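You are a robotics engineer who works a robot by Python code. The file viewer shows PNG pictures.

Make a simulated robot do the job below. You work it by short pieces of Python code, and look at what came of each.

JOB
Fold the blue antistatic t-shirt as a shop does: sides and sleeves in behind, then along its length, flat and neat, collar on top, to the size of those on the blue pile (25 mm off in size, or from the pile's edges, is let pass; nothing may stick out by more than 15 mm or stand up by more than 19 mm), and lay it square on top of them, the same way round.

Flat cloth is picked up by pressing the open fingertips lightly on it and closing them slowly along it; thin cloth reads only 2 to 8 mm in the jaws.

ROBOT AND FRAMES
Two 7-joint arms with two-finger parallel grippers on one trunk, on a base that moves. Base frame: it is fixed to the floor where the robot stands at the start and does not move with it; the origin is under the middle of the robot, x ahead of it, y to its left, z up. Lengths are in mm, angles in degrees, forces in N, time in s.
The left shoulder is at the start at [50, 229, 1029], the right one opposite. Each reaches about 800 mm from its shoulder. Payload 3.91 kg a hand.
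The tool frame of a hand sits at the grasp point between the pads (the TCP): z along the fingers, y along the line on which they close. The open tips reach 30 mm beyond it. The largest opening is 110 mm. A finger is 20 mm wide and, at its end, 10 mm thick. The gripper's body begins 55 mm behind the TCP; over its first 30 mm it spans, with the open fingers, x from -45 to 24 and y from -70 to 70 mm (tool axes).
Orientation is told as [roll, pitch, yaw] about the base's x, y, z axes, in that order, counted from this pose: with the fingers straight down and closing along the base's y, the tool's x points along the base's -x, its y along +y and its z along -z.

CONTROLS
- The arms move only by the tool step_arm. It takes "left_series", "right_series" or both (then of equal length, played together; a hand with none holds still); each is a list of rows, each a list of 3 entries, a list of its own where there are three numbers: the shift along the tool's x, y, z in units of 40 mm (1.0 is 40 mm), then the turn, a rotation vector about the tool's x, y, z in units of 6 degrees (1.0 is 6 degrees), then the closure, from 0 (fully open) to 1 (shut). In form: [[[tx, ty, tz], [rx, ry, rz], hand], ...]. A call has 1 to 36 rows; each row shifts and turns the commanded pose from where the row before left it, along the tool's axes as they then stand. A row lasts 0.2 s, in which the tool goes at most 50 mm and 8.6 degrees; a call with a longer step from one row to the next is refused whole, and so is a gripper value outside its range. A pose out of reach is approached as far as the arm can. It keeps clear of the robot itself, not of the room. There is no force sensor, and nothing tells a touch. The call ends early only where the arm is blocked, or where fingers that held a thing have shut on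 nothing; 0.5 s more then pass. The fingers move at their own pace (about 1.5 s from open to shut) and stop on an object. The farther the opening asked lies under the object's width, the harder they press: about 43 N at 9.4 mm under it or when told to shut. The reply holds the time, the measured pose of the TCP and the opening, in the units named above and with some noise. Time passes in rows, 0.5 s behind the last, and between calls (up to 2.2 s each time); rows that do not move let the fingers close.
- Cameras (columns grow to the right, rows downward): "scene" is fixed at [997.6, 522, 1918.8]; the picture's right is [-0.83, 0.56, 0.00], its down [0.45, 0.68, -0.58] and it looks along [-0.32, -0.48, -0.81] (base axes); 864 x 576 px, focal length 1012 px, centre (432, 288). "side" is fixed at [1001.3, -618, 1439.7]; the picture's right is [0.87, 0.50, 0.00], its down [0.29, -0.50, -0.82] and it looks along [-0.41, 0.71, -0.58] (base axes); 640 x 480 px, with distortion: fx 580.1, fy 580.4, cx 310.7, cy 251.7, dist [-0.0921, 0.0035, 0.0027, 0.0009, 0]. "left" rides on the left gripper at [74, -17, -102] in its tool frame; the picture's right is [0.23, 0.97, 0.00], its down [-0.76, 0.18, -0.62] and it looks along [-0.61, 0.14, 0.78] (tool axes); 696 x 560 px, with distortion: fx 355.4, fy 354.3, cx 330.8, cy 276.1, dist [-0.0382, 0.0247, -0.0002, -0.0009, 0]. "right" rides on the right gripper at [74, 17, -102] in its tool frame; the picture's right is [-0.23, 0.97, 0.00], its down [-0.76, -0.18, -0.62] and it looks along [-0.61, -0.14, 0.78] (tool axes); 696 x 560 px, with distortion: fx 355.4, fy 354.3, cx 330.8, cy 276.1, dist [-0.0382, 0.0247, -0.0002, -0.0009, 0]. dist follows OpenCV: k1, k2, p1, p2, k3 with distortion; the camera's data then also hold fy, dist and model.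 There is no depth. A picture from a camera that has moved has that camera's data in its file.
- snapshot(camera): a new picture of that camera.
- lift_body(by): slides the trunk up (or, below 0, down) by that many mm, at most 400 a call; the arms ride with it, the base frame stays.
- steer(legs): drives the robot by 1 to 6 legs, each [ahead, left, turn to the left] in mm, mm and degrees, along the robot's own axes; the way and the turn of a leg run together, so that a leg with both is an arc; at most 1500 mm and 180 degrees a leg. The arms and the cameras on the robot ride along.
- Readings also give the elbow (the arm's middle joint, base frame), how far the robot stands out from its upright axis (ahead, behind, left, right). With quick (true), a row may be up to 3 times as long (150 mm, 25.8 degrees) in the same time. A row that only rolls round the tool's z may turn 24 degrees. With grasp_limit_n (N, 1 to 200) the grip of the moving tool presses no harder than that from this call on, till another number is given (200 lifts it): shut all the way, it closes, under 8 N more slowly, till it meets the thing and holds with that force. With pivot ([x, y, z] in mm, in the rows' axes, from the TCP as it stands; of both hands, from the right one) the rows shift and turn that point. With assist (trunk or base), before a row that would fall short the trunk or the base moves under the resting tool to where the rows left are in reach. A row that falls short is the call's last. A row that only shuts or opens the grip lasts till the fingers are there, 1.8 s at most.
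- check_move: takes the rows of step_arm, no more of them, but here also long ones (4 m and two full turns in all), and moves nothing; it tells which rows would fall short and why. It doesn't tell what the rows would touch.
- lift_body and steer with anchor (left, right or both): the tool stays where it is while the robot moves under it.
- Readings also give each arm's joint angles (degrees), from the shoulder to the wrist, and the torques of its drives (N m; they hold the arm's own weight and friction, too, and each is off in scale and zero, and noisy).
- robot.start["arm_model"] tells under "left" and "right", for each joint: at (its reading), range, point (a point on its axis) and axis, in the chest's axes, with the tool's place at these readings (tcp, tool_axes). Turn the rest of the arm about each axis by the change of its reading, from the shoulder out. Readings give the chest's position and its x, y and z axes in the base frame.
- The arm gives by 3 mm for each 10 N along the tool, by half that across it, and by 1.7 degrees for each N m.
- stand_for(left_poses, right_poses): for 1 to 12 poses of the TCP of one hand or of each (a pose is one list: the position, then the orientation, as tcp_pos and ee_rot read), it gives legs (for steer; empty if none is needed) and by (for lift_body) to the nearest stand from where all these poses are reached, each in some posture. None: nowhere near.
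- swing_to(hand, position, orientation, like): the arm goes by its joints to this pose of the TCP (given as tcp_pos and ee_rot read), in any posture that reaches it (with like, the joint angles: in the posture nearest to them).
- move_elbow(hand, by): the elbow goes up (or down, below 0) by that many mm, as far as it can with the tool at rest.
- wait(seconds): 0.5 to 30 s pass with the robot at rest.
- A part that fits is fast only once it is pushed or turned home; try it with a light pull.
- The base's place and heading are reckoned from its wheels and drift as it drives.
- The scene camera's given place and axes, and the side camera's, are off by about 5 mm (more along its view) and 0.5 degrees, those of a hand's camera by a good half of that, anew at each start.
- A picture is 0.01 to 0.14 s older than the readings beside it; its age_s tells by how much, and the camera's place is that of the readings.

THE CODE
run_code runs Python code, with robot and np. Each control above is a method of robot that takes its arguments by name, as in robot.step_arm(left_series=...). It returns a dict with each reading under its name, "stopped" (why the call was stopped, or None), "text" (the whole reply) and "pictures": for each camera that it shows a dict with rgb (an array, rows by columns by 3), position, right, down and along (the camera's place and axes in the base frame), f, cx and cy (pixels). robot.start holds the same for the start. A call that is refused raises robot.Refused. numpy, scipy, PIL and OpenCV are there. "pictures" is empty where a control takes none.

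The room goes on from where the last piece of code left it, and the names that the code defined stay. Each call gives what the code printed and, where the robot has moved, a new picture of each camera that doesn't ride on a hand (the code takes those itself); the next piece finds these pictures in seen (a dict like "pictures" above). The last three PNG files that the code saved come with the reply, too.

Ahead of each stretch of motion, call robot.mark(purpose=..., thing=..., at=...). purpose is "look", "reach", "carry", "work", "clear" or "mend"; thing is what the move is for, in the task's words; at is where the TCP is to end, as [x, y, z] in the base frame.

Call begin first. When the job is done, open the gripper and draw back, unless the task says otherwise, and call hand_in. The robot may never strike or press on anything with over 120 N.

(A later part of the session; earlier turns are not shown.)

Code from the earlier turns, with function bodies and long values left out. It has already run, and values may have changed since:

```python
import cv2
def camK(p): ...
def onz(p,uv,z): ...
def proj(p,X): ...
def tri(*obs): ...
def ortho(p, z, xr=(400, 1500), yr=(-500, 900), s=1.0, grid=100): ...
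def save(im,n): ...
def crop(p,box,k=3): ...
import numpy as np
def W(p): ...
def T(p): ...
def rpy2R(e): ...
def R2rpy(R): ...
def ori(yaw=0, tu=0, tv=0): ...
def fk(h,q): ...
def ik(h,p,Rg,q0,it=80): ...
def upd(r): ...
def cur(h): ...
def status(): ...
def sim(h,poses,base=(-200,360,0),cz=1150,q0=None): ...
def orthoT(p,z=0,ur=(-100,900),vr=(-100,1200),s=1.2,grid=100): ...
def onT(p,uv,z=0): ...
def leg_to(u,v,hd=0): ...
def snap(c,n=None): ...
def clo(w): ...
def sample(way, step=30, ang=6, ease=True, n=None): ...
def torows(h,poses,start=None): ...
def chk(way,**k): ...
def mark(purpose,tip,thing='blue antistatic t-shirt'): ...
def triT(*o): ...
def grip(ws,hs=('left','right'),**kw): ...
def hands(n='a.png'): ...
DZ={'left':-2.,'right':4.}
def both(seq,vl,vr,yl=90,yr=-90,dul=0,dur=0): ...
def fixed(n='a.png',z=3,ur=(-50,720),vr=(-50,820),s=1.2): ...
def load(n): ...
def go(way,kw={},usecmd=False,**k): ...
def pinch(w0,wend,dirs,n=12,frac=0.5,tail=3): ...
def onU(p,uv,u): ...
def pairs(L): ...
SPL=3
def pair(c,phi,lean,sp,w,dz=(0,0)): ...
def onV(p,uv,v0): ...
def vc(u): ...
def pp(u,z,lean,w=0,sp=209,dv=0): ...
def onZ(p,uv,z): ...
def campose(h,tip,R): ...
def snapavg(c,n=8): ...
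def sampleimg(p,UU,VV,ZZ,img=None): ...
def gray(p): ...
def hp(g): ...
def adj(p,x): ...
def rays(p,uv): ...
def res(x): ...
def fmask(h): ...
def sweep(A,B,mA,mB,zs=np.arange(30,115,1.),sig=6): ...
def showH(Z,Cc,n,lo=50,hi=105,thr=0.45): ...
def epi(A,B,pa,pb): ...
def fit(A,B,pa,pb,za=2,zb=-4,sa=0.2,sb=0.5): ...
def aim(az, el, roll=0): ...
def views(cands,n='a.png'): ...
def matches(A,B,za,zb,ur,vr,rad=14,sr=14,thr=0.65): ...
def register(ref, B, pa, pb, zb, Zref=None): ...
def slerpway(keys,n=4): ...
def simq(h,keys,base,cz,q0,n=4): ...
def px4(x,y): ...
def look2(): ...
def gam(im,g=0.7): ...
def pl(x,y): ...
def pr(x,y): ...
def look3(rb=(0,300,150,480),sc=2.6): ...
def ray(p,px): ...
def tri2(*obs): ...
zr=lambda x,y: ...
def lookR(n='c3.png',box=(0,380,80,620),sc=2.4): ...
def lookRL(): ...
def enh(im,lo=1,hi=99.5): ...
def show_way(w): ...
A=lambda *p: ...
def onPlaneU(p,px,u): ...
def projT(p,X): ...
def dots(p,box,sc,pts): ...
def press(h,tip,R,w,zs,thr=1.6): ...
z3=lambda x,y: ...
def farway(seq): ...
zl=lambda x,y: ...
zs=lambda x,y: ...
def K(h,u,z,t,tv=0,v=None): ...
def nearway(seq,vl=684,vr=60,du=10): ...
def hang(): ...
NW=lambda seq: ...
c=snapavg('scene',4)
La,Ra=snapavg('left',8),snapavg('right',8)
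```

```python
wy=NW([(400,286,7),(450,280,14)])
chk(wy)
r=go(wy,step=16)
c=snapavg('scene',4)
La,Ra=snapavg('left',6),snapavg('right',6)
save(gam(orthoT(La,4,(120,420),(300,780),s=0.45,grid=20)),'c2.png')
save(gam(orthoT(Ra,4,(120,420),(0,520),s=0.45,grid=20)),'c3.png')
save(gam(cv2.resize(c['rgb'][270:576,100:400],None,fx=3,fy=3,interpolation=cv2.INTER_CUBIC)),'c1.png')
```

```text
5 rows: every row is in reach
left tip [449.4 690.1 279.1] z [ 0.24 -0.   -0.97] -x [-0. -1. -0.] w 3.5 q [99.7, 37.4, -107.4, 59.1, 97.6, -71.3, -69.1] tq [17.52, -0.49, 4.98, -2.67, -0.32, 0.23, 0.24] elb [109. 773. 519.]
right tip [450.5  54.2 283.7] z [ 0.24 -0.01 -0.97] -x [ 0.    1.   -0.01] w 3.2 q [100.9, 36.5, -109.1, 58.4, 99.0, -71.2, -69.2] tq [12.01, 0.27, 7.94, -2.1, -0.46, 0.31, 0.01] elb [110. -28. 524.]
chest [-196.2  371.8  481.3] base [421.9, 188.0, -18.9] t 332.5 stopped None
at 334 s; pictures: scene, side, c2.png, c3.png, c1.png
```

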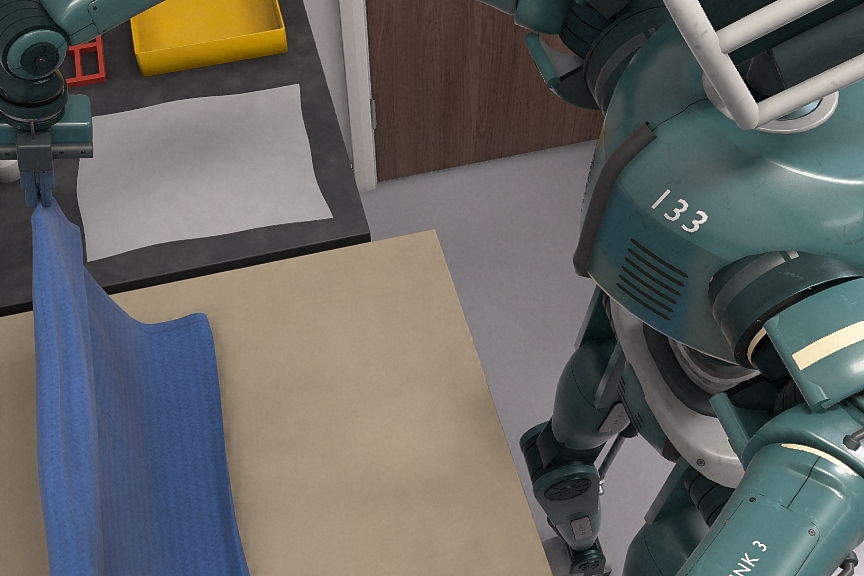

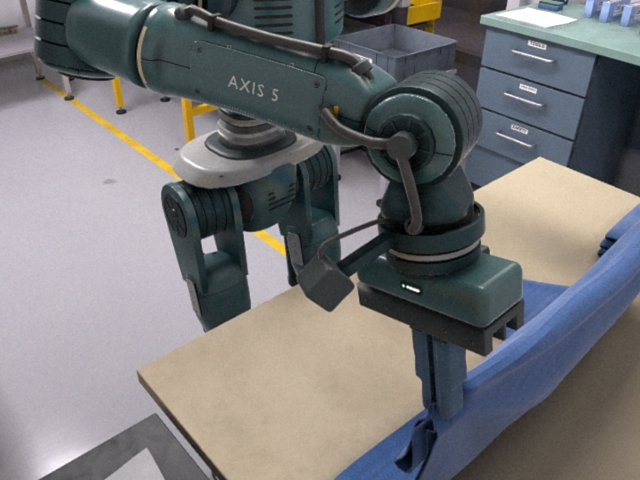

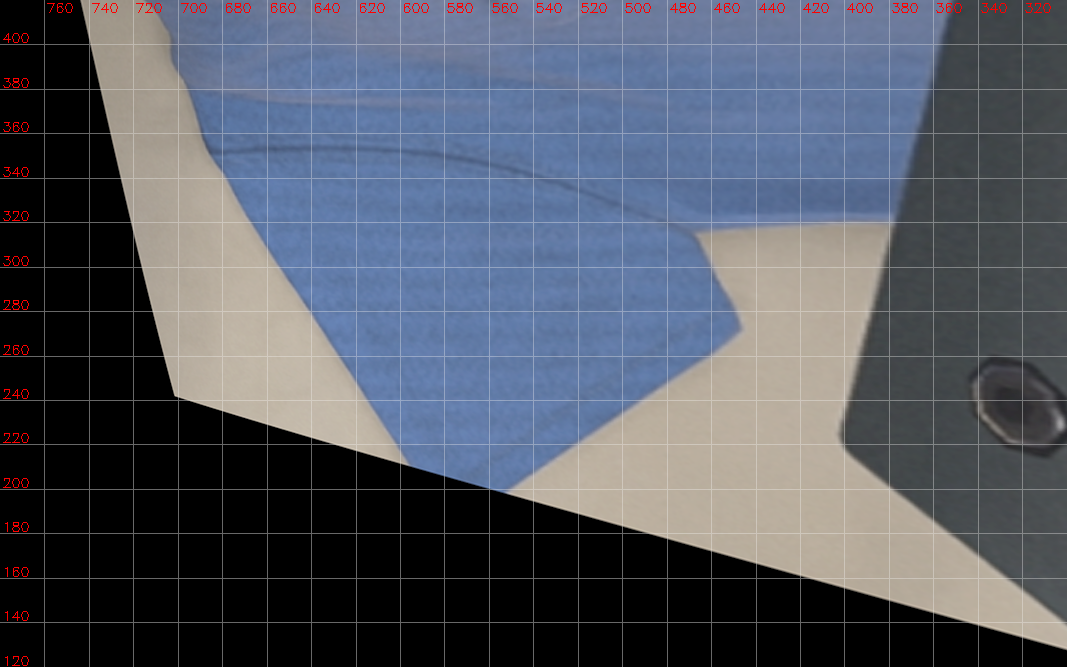

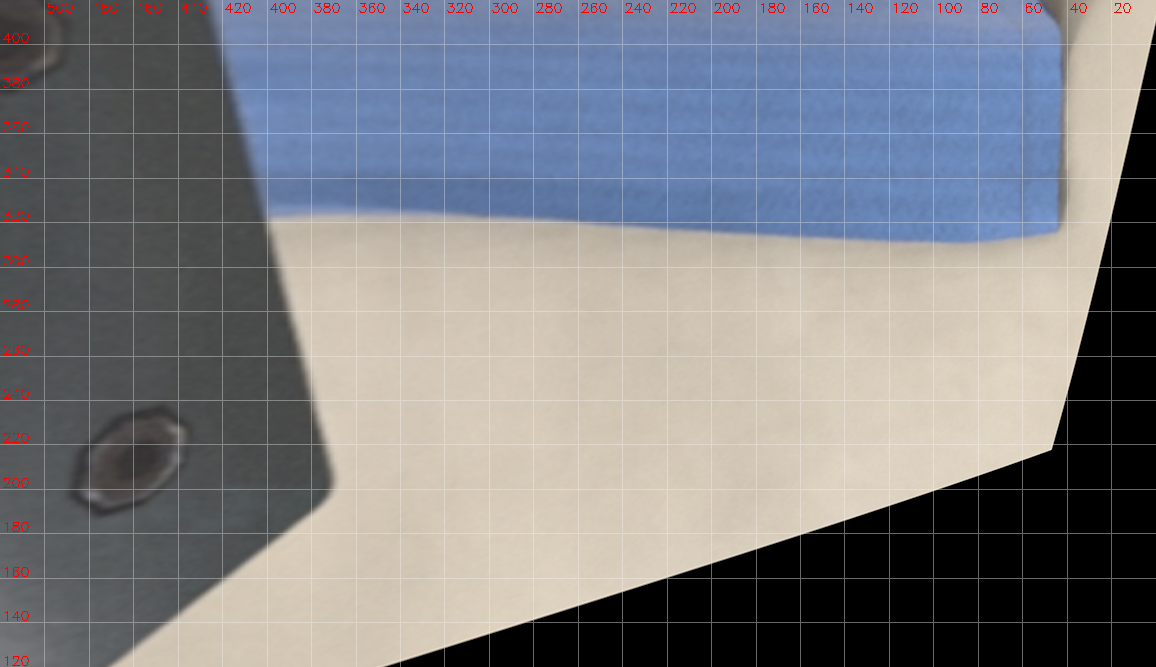

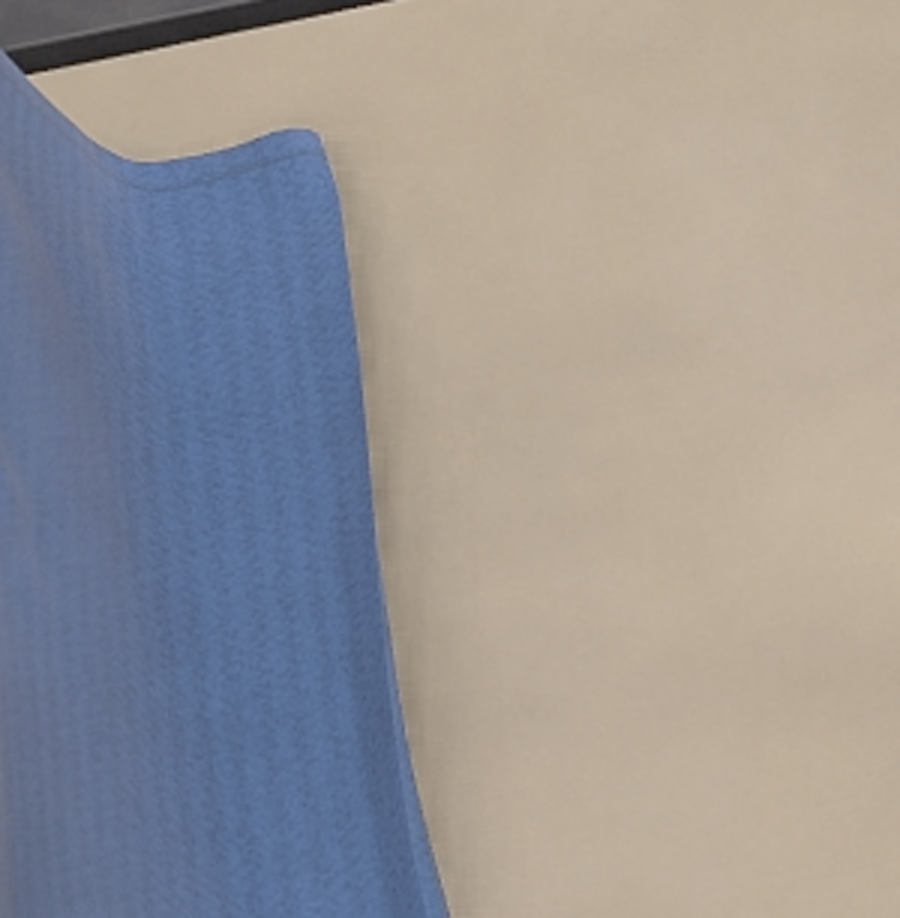

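```python
mark('work',(183,690,13))
r=go(NW([(440,256,10),(424,240,8),(380,212,6),(322,150,10)]),step=14)
s=snapavg('side',4); c=snapavg('scene',4)
La,Ra=snapavg('left',6),snapavg('right',6)
save(gam(np.hstack([La['rgb'],Ra['rgb']])),'c2.png')
fixed('c1.png',8,(150,520),(0,820),0.8)
```

```text
left tip [322.4 689.5 149.4] z [ 0.18 -0.   -0.98] -x [ 0. -1.  0.] w 3.5 q [93.7, 53.7, -116.6, 91.6, 84.6, -58.4, -49.4] tq [13.33, -0.48, 5.81, -2.3, -0.17, 0.08, 0.19] elb [ 52. 839. 486.]
right tip [321.8  55.7 154.4] z [ 0.17  0.   -0.99] -x [0.   1.   0.01] w 3.2 q [93.9, 53.7, -115.8, 91.8, 85.1, -59.5, -49.7] tq [9.09, 0.51, 8.97, -0.6, -0.2, 0.03, -0.02] elb [ 51. -96. 486.]
chest [-196.4  371.7  481.6] base [421.9, 188.0, -18.9] t 337.1 stopped None
at 338 s; pictures: scene, side, c2.png, c1.png
```

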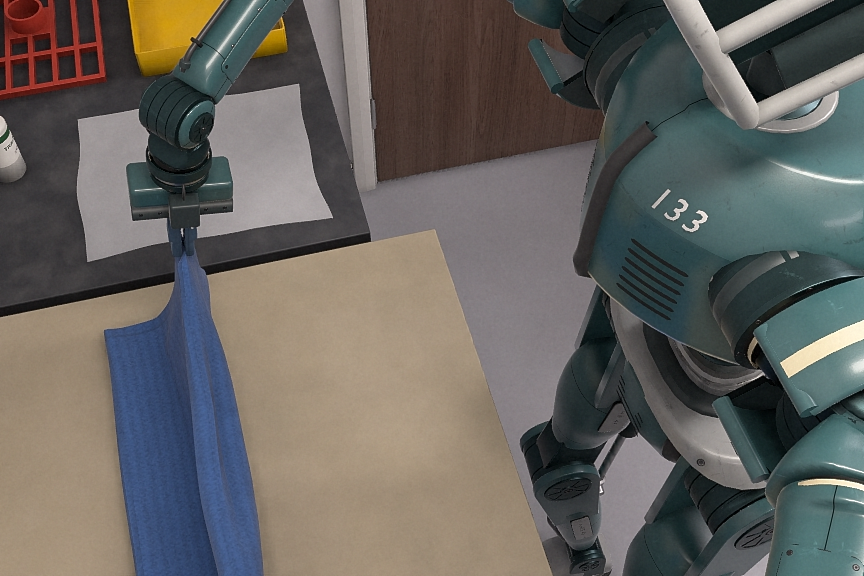

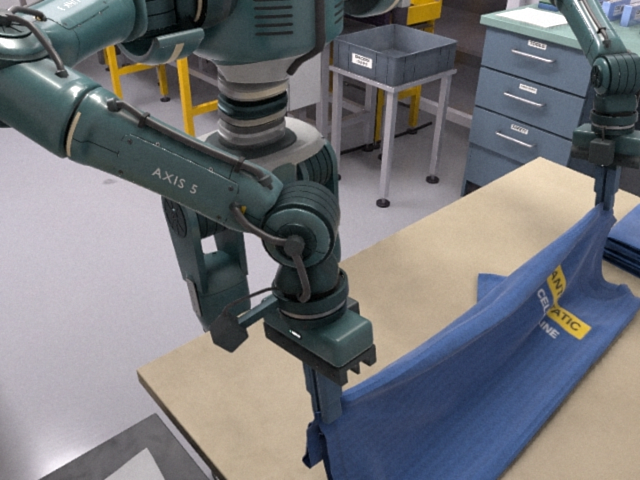

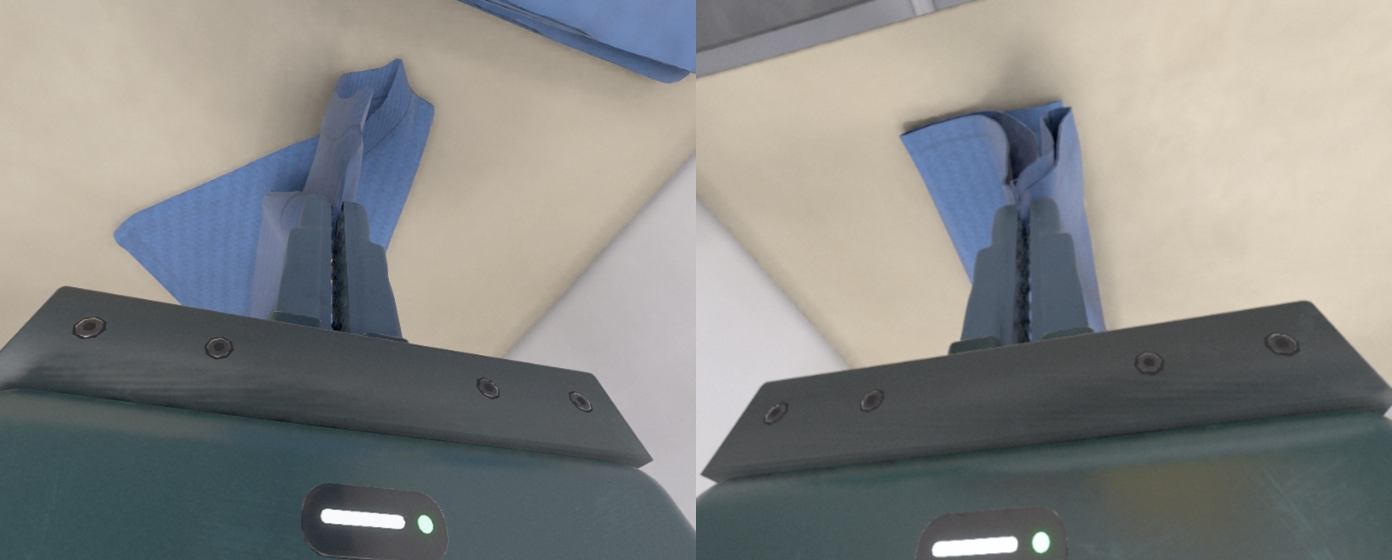

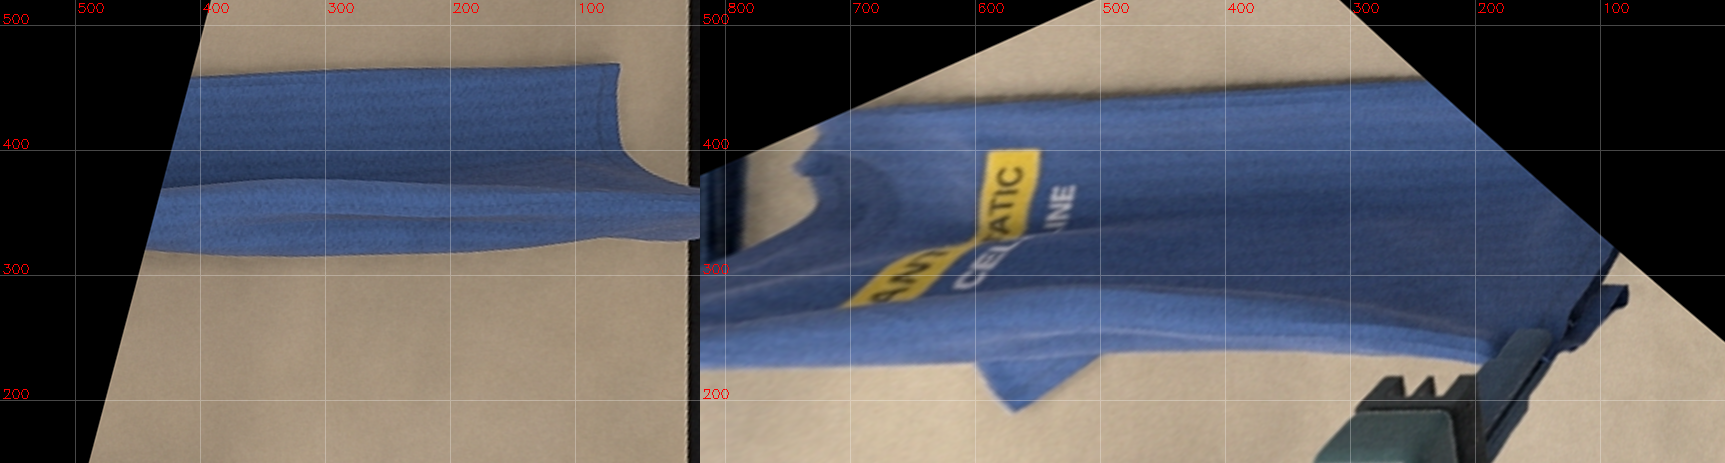

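```python
save(gam(orthoT(La,8,(160,480),(480,780),s=0.35,grid=20)),'c2.png')
save(gam(orthoT(Ra,8,(260,500),(0,260),s=0.3,grid=20)),'c3.png')
```

```text
at 338 s; pictures: c2.png, c3.png
```

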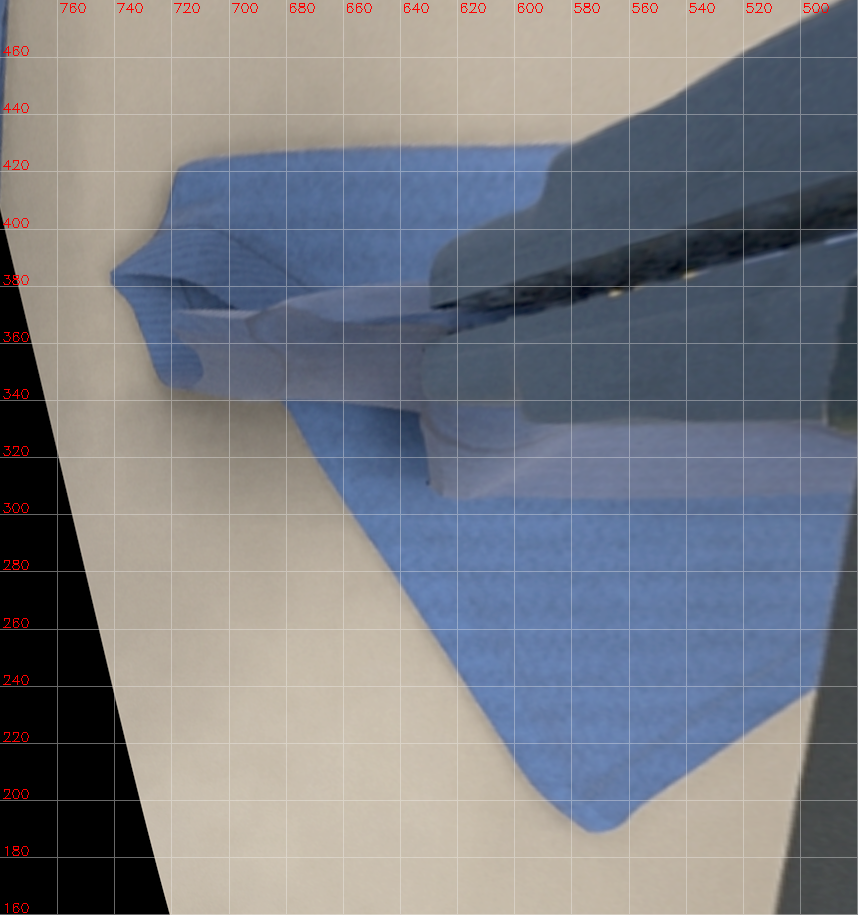

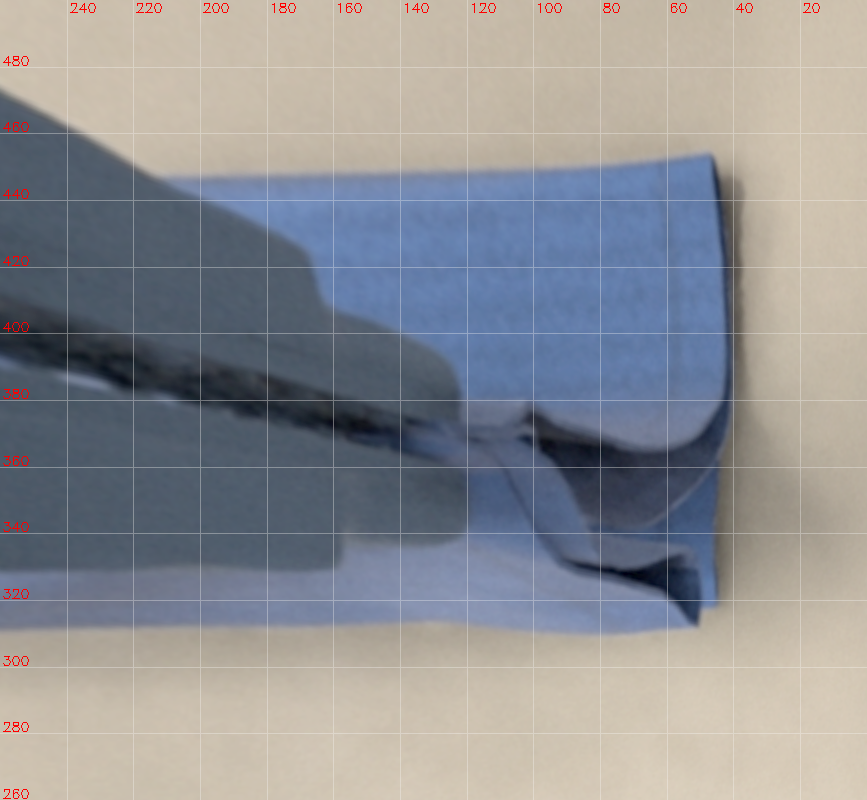

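```python
seq=[(292,119,14,0),(246,86,19,2),(205,40,25,5),(180,13,28,8)]
wy={'left':[((u,690,z-1),ori(-90,t,0),1.0) for u,z,t,d in seq],'right':[((u+d,55,z+4),ori(90,t,0),1.0) for u,z,t,d in seq]}
chk(wy,step=13)
r=go(wy,step=13)
La,Ra=snapavg('left',6),snapavg('right',6)
save(gam(orthoT(La,8,(100,480),(620,780),s=0.4,grid=20)),'c2.png')
save(gam(orthoT(Ra,8,(100,480),(0,160),s=0.4,grid=20)),'c3.png')
fixed('c1.png',8,(100,520),(0,820),0.8)
```

```text
18 rows: every row is in reach
left tip [180.5 690.4  12. ] z [ 0.47  0.   -0.88] -x [ 0. -1. -0.] w 3.4 q [64.7, 67.4, -120.5, 114.1, 11.9, -43.0, 2.6] tq [8.0, 3.61, 3.8, 1.01, -0.36, -0.06, 0.19] elb [-27. 879. 415.]
right tip [188.2  55.3  16.3] z [ 0.47 -0.   -0.88] -x [-0.  1. -0.] w 3.2 q [65.9, 66.6, -120.4, 113.8, 13.6, -43.3, 1.7] tq [5.68, 3.08, 5.7, 3.14, -0.34, -0.22, -0.06] elb [ -24. -135.  416.]
chest [-196.2  371.7  481.5] base [421.9, 188.0, -18.9] t 341.7 stopped None
at 342 s; pictures: scene, side, c2.png, c3.png, c1.png
```

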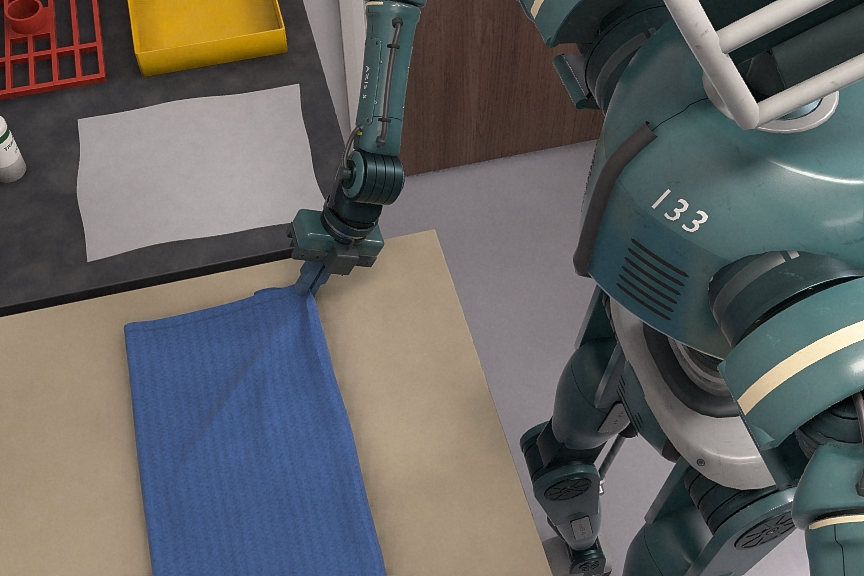

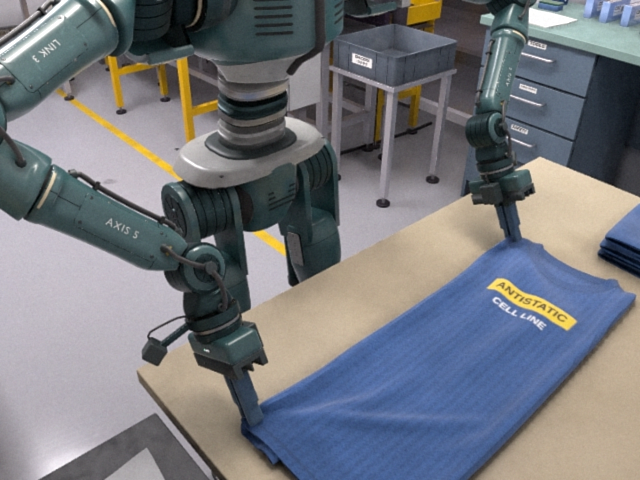

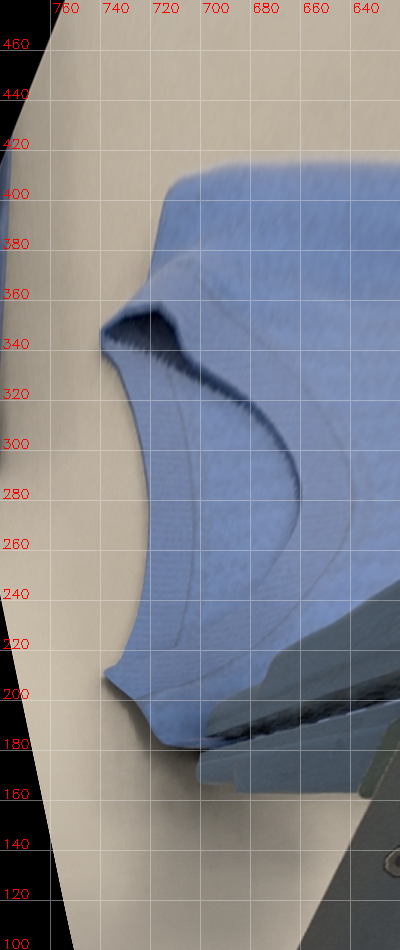

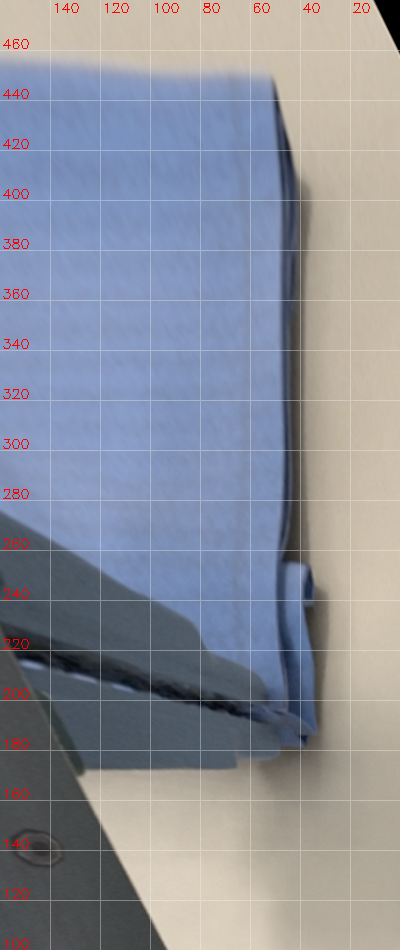

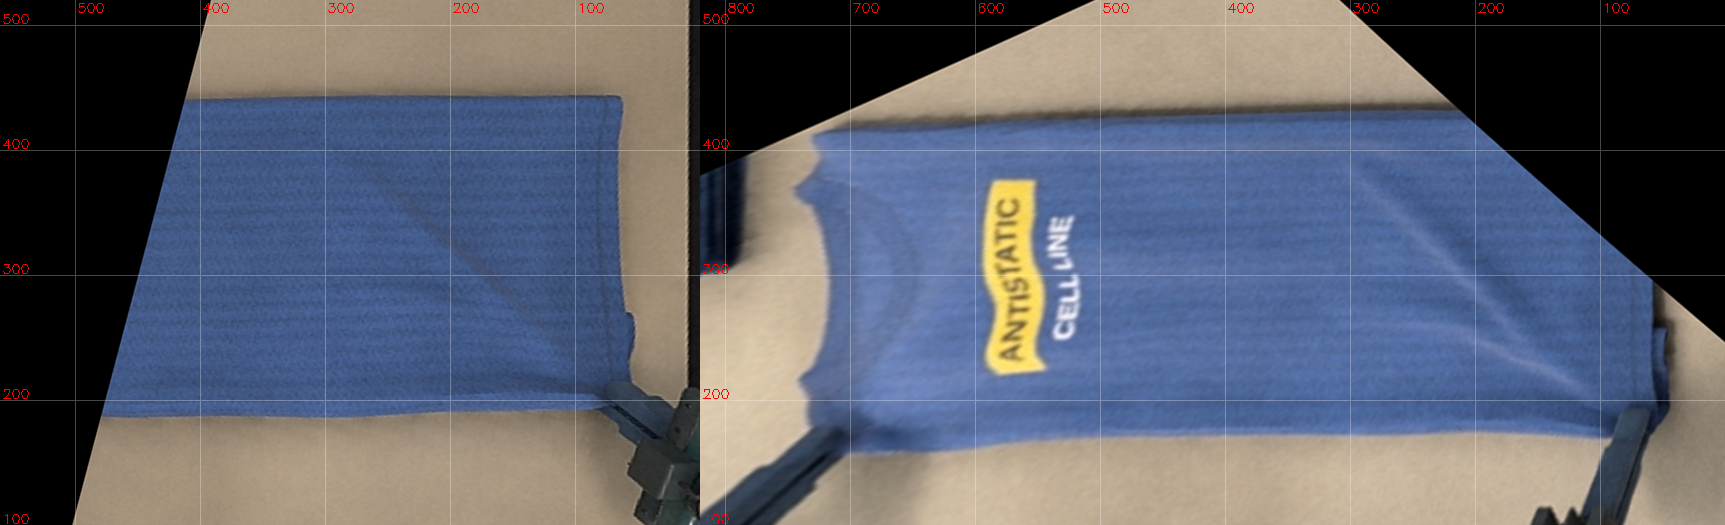

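```python
mark('work',(154,690,2))
rel=[(-1,17,28,24),(-9,22,15,26),(-21,17,4,26),(-26,9,0,26),(-26,2,0,26)]
wy={'left':[((180+d,690,z-1),ori(-90,t,0),clo(w_)) for d,z,t,w_ in rel],'right':[((188+d,55,z+4),ori(90,t,0),clo(w_)) for d,z,t,w_ in rel]}
r=go(wy,usecmd=True,step=6)
mark('clear',(170,690,60))
wy={'left':[((155,690,25),ori(-90),clo(26)),((175,690,60),ori(-90),clo(40))],'right':[((163,55,30),ori(90),clo(26)),((185,55,64),ori(90),clo(40))]}
r=go(wy,usecmd=True,step=18)
La,Ra=snapavg('left',8),snapavg('right',8)
save(gam(np.hstack([La['rgb'][:340],Ra['rgb'][:340]])),'c2.png')
s=snapavg('side',10); c=snapavg('scene',4)
save(gam(cv2.resize(s['rgb'][220:480,220:640],None,fx=3.6,fy=3.6,interpolation=cv2.INTER_CUBIC)),'c3.png')
fixed('c1.png',10,(100,520),(0,820),0.8)
```

```text
left tip [154.1 690.4   1.2] z [ 0.  0. -1.] -x [ 0. -1. -0.] w 25.4 q [74.2, 60.0, -122.4, 104.0, 65.8, -48.7, -34.2] tq [9.39, 1.84, 3.64, 0.1, -0.14, -0.01, 0.28] elb [ 14. 860. 425.]
right tip [163.3  55.5   5.9] z [ 0.01  0.   -1.  ] -x [0. 1. 0.] w 25.0 q [75.8, 59.0, -123.1, 103.2, 67.6, -48.6, -35.0] tq [6.6, 1.35, 5.96, 1.44, 0.07, -0.12, -0.01] elb [  20. -115.  429.]
chest [-196.5  371.5  481.9] base [421.9, 188.0, -18.9] t 344.1 stopped None
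left tip [175.4 690.8  60.3] z [ 0.  0. -1.] -x [ 0. -1. -0.] w 40.6 q [81.2, 63.8, -118.9, 108.4, 72.1, -56.9, -38.8] tq [9.82, 0.24, 4.88, -0.43, 0.02, 0.1, 0.19] elb [  3. 871. 449.]
right tip [185.8  55.3  63.5] z [ 0.01 -0.   -1.  ] -x [ 0.  1. -0.] w 40.4 q [82.6, 62.1, -119.5, 106.8, 74.0, -56.8, -39.5] tq [7.04, 0.94, 7.65, 1.57, -0.06, -0.01, -0.01] elb [  11. -123.  452.]
chest [-196.3  371.4  481.8] base [421.9, 188.0, -18.9] t 346.1 stopped None
at 346 s; pictures: scene, side, c2.png, c3.png, c1.png
```

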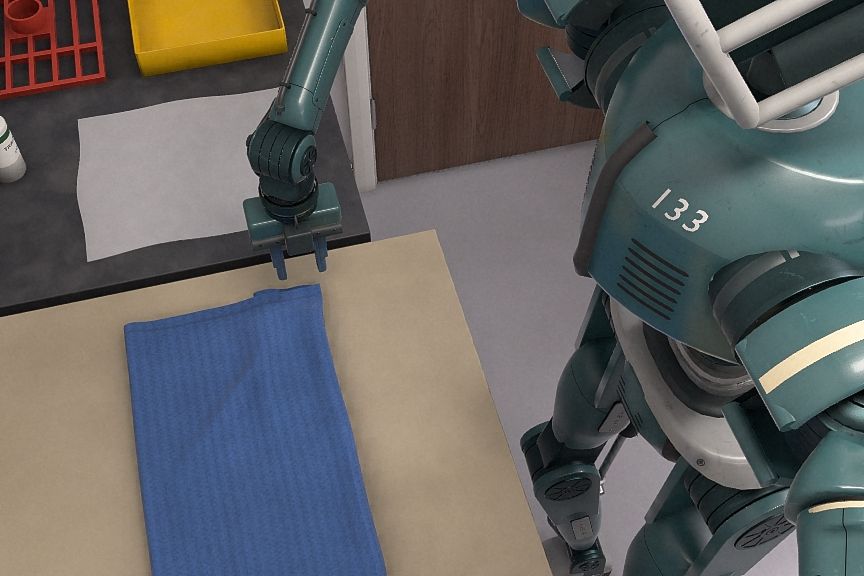

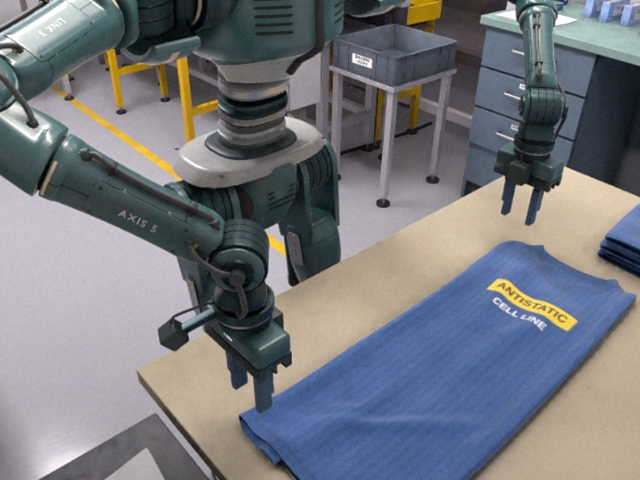

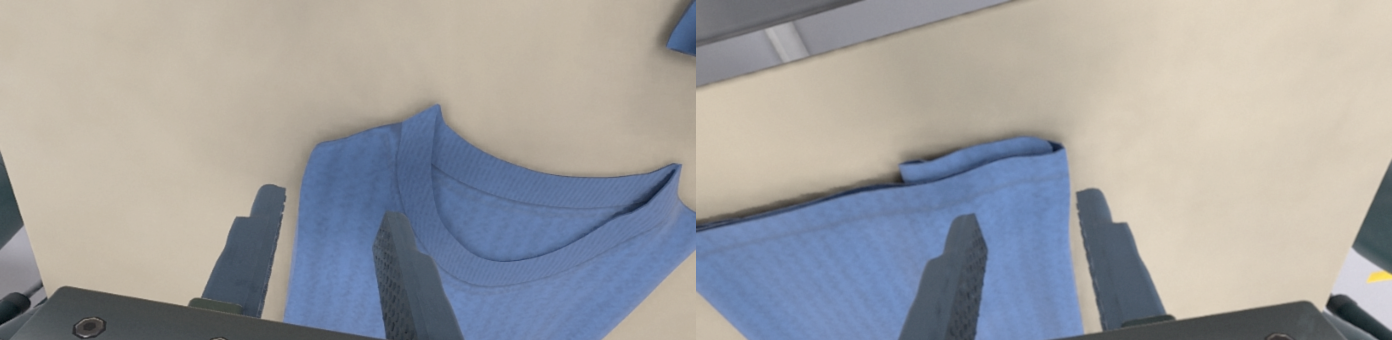

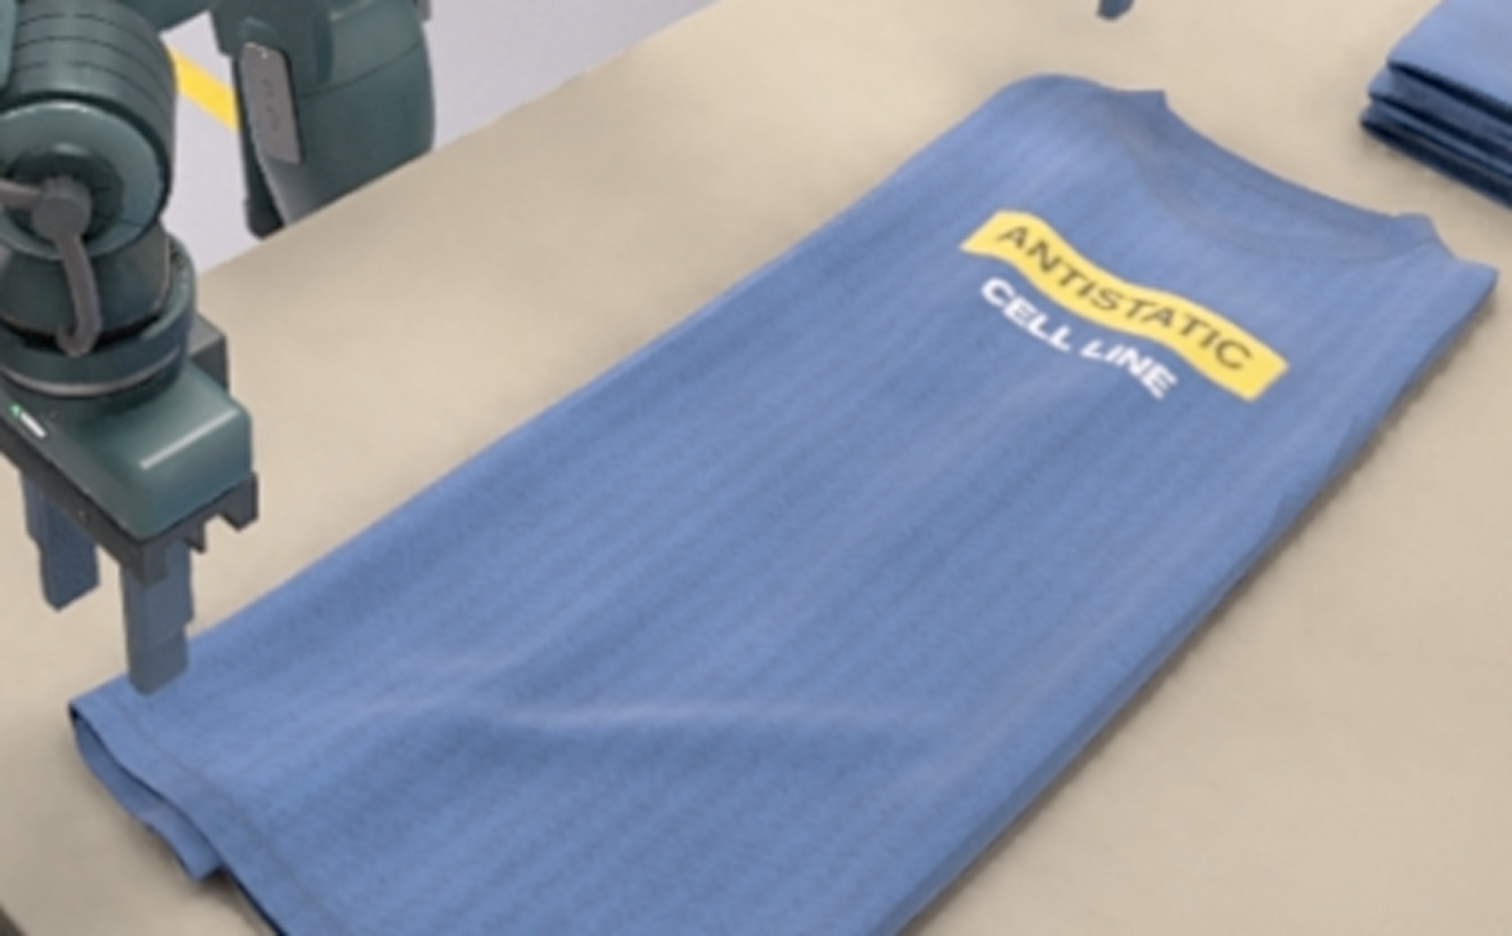

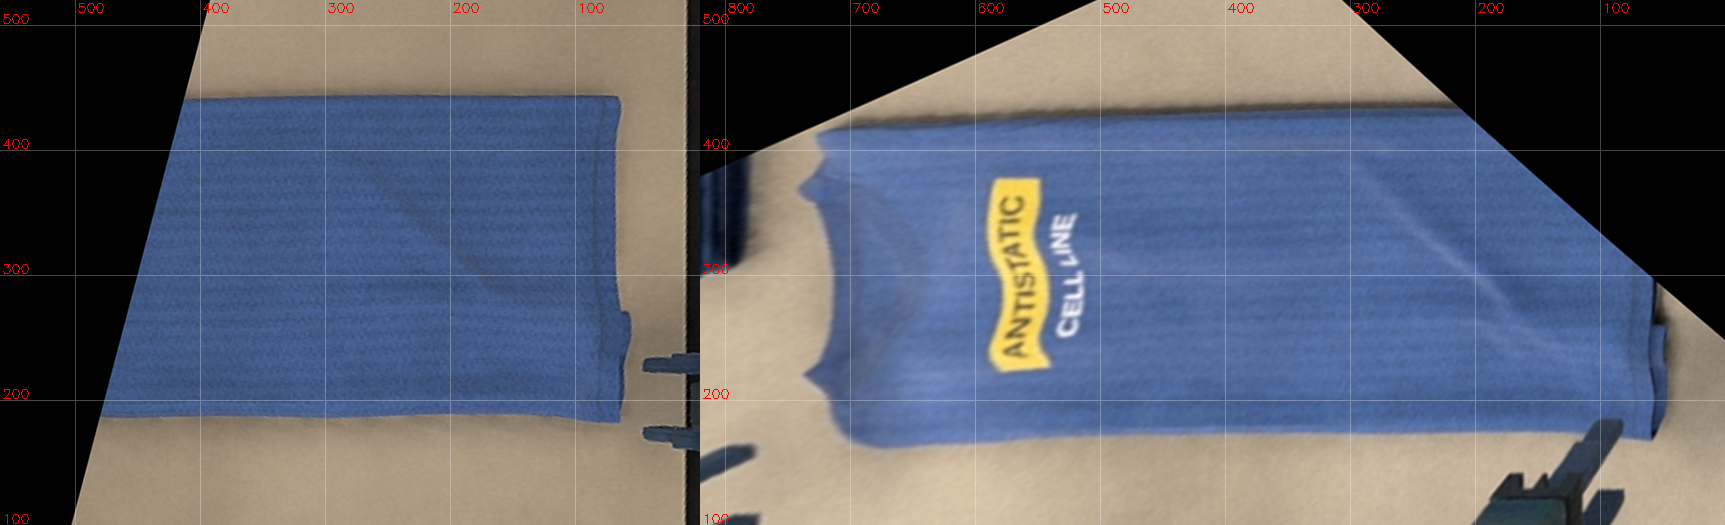

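```python
import inspect
status()
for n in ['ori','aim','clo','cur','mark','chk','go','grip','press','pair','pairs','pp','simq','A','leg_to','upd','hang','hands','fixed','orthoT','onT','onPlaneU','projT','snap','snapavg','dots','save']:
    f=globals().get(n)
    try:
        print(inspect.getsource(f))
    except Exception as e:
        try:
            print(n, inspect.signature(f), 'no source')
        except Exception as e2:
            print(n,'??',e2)
```

```text
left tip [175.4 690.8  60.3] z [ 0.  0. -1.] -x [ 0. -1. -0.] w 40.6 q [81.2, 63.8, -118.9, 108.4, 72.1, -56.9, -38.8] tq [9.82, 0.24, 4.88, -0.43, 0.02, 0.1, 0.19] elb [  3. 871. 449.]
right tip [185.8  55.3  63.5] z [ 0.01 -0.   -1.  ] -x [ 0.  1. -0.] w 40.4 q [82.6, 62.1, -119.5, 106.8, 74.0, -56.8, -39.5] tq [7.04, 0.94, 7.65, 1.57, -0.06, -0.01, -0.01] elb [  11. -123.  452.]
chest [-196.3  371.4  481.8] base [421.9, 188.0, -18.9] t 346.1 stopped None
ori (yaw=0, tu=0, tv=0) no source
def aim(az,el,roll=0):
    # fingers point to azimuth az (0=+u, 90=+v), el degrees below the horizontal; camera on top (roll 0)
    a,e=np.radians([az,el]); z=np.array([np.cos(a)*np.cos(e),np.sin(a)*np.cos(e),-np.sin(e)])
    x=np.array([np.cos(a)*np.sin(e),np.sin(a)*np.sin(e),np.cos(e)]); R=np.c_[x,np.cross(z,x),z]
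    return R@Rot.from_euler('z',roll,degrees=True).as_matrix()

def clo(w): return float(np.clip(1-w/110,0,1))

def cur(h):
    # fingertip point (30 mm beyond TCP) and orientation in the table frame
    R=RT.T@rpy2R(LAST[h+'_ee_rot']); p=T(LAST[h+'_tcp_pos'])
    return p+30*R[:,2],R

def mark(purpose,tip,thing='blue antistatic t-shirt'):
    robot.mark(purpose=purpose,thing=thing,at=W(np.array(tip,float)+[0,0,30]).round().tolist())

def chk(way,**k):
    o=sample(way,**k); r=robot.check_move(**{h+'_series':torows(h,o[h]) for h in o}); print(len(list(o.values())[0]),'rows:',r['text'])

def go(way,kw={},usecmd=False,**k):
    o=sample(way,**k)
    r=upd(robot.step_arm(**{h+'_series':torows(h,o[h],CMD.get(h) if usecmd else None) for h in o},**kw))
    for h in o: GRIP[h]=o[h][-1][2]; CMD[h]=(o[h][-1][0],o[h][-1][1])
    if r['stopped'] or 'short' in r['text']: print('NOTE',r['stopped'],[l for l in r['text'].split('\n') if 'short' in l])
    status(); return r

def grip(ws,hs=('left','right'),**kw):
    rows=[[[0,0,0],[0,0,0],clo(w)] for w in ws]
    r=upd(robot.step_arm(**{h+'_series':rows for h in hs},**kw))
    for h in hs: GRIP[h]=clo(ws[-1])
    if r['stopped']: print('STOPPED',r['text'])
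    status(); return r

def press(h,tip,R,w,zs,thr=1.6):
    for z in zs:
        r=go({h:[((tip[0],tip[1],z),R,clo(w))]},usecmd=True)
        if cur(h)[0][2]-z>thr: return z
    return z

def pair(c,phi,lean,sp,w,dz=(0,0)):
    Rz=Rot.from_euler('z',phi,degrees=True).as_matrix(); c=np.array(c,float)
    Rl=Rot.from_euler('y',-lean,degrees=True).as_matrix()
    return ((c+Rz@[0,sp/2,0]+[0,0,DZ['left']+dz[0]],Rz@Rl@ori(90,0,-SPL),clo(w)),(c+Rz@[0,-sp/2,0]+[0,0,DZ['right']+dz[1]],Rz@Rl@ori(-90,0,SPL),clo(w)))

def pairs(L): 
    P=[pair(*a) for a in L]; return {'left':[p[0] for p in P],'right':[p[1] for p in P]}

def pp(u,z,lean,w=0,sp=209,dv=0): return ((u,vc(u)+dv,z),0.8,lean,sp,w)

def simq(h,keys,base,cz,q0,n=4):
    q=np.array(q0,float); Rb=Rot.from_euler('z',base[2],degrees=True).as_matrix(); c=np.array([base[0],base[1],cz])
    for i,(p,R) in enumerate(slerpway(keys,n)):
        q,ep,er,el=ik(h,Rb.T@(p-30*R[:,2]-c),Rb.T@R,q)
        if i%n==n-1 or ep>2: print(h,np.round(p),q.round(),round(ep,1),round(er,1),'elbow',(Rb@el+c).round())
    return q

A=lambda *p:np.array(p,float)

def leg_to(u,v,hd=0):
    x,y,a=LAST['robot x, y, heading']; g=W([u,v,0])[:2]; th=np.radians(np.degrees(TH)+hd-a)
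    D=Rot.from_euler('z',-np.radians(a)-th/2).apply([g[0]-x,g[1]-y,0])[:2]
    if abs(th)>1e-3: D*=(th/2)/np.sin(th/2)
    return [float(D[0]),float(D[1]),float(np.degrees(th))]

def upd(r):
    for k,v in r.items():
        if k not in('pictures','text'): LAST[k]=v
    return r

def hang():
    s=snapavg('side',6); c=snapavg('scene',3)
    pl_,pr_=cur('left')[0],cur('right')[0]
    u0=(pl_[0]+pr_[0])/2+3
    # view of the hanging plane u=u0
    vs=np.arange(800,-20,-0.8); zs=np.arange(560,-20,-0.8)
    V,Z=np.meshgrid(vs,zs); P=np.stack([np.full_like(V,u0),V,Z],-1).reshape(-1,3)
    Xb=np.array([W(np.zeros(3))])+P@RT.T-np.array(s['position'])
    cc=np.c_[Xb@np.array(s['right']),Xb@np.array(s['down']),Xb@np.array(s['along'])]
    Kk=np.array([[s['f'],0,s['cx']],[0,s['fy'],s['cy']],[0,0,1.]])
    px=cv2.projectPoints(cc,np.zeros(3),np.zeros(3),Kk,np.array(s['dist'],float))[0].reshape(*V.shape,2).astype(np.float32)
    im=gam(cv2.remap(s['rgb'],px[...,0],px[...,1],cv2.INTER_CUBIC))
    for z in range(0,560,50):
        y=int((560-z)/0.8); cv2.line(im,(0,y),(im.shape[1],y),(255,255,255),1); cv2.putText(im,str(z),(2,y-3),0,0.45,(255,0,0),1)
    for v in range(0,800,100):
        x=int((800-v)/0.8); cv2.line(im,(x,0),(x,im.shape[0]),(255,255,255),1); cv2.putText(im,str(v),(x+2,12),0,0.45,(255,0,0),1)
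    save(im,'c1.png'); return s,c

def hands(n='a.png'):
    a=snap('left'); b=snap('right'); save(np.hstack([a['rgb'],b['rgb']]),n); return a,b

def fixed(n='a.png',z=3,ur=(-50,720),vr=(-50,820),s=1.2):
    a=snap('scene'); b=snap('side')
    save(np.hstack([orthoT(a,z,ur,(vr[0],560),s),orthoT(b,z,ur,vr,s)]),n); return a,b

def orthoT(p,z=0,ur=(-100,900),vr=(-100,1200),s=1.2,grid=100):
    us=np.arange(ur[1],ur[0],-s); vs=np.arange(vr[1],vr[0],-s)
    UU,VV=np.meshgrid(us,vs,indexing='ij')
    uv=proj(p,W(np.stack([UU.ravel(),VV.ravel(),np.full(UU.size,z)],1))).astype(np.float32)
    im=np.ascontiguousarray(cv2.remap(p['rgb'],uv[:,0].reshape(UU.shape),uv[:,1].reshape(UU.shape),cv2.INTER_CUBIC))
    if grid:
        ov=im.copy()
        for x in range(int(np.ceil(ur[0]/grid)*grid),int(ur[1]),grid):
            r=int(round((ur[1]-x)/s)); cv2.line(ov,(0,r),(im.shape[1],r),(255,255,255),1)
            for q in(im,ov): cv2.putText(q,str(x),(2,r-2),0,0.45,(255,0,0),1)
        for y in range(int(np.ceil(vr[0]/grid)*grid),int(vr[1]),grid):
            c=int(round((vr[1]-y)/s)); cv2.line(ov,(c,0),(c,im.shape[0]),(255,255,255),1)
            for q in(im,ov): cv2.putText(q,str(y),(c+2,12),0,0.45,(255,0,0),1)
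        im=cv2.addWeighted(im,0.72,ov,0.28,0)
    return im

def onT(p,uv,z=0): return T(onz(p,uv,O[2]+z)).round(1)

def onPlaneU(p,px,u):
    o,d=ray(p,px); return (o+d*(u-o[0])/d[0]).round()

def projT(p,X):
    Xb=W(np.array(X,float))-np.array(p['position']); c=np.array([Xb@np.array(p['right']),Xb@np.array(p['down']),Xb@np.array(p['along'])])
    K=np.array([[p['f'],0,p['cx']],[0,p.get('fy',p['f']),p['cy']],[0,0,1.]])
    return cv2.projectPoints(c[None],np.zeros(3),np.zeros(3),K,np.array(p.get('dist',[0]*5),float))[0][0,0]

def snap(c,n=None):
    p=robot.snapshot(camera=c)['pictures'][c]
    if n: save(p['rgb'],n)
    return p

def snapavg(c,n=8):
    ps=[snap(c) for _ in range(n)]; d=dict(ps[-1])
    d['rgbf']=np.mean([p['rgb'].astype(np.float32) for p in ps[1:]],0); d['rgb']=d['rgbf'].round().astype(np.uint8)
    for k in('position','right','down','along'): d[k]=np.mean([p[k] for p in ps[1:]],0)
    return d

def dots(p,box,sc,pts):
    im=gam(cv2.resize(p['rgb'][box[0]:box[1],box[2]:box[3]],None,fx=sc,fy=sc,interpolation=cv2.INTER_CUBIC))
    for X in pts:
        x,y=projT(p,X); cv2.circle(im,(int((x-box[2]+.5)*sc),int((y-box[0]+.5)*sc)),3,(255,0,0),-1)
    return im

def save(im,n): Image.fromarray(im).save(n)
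at 346 s; pictures: none, as the robot has not moved
```

```python
s=snapavg('side',6); c=snapavg('scene',6)
save(np.hstack([gam(orthoT(c,6,(50,600),(-20,560),0.9,50)),gam(orthoT(s,6,(50,600),(-20,800),0.9,50))]),'a.png')
a,b=hands('b.png')
save(np.hstack([cv2.resize(c['rgb'],None,fx=480/576,fy=480/576),s['rgb']]),'c.png')
print(DZ,SPL)
for a_ in [(0,0,0),(90,0,0),(0,20,0),(0,0,20)]: print(a_,ori(*a_).round(2).T.tolist())
```

```text
{'left': -2.0, 'right': 4.0} 3
(0, 0, 0) [[-1.0, 0.0, 0.0], [0.0, 1.0, 0.0], [0.0, 0.0, -1.0]]
(90, 0, 0) [[-0.0, -1.0, 0.0], [-1.0, 0.0, 0.0], [0.0, 0.0, -1.0]]
(0, 20, 0) [[-0.94, 0.0, -0.34], [0.0, 1.0, 0.0], [0.34, 0.0, -0.94]]
(0, 0, 20) [[-1.0, 0.0, 0.0], [0.0, 0.94, 0.34], [0.0, 0.34, -0.94]]
at 346 s; pictures: a.png, b.png, c.png
```

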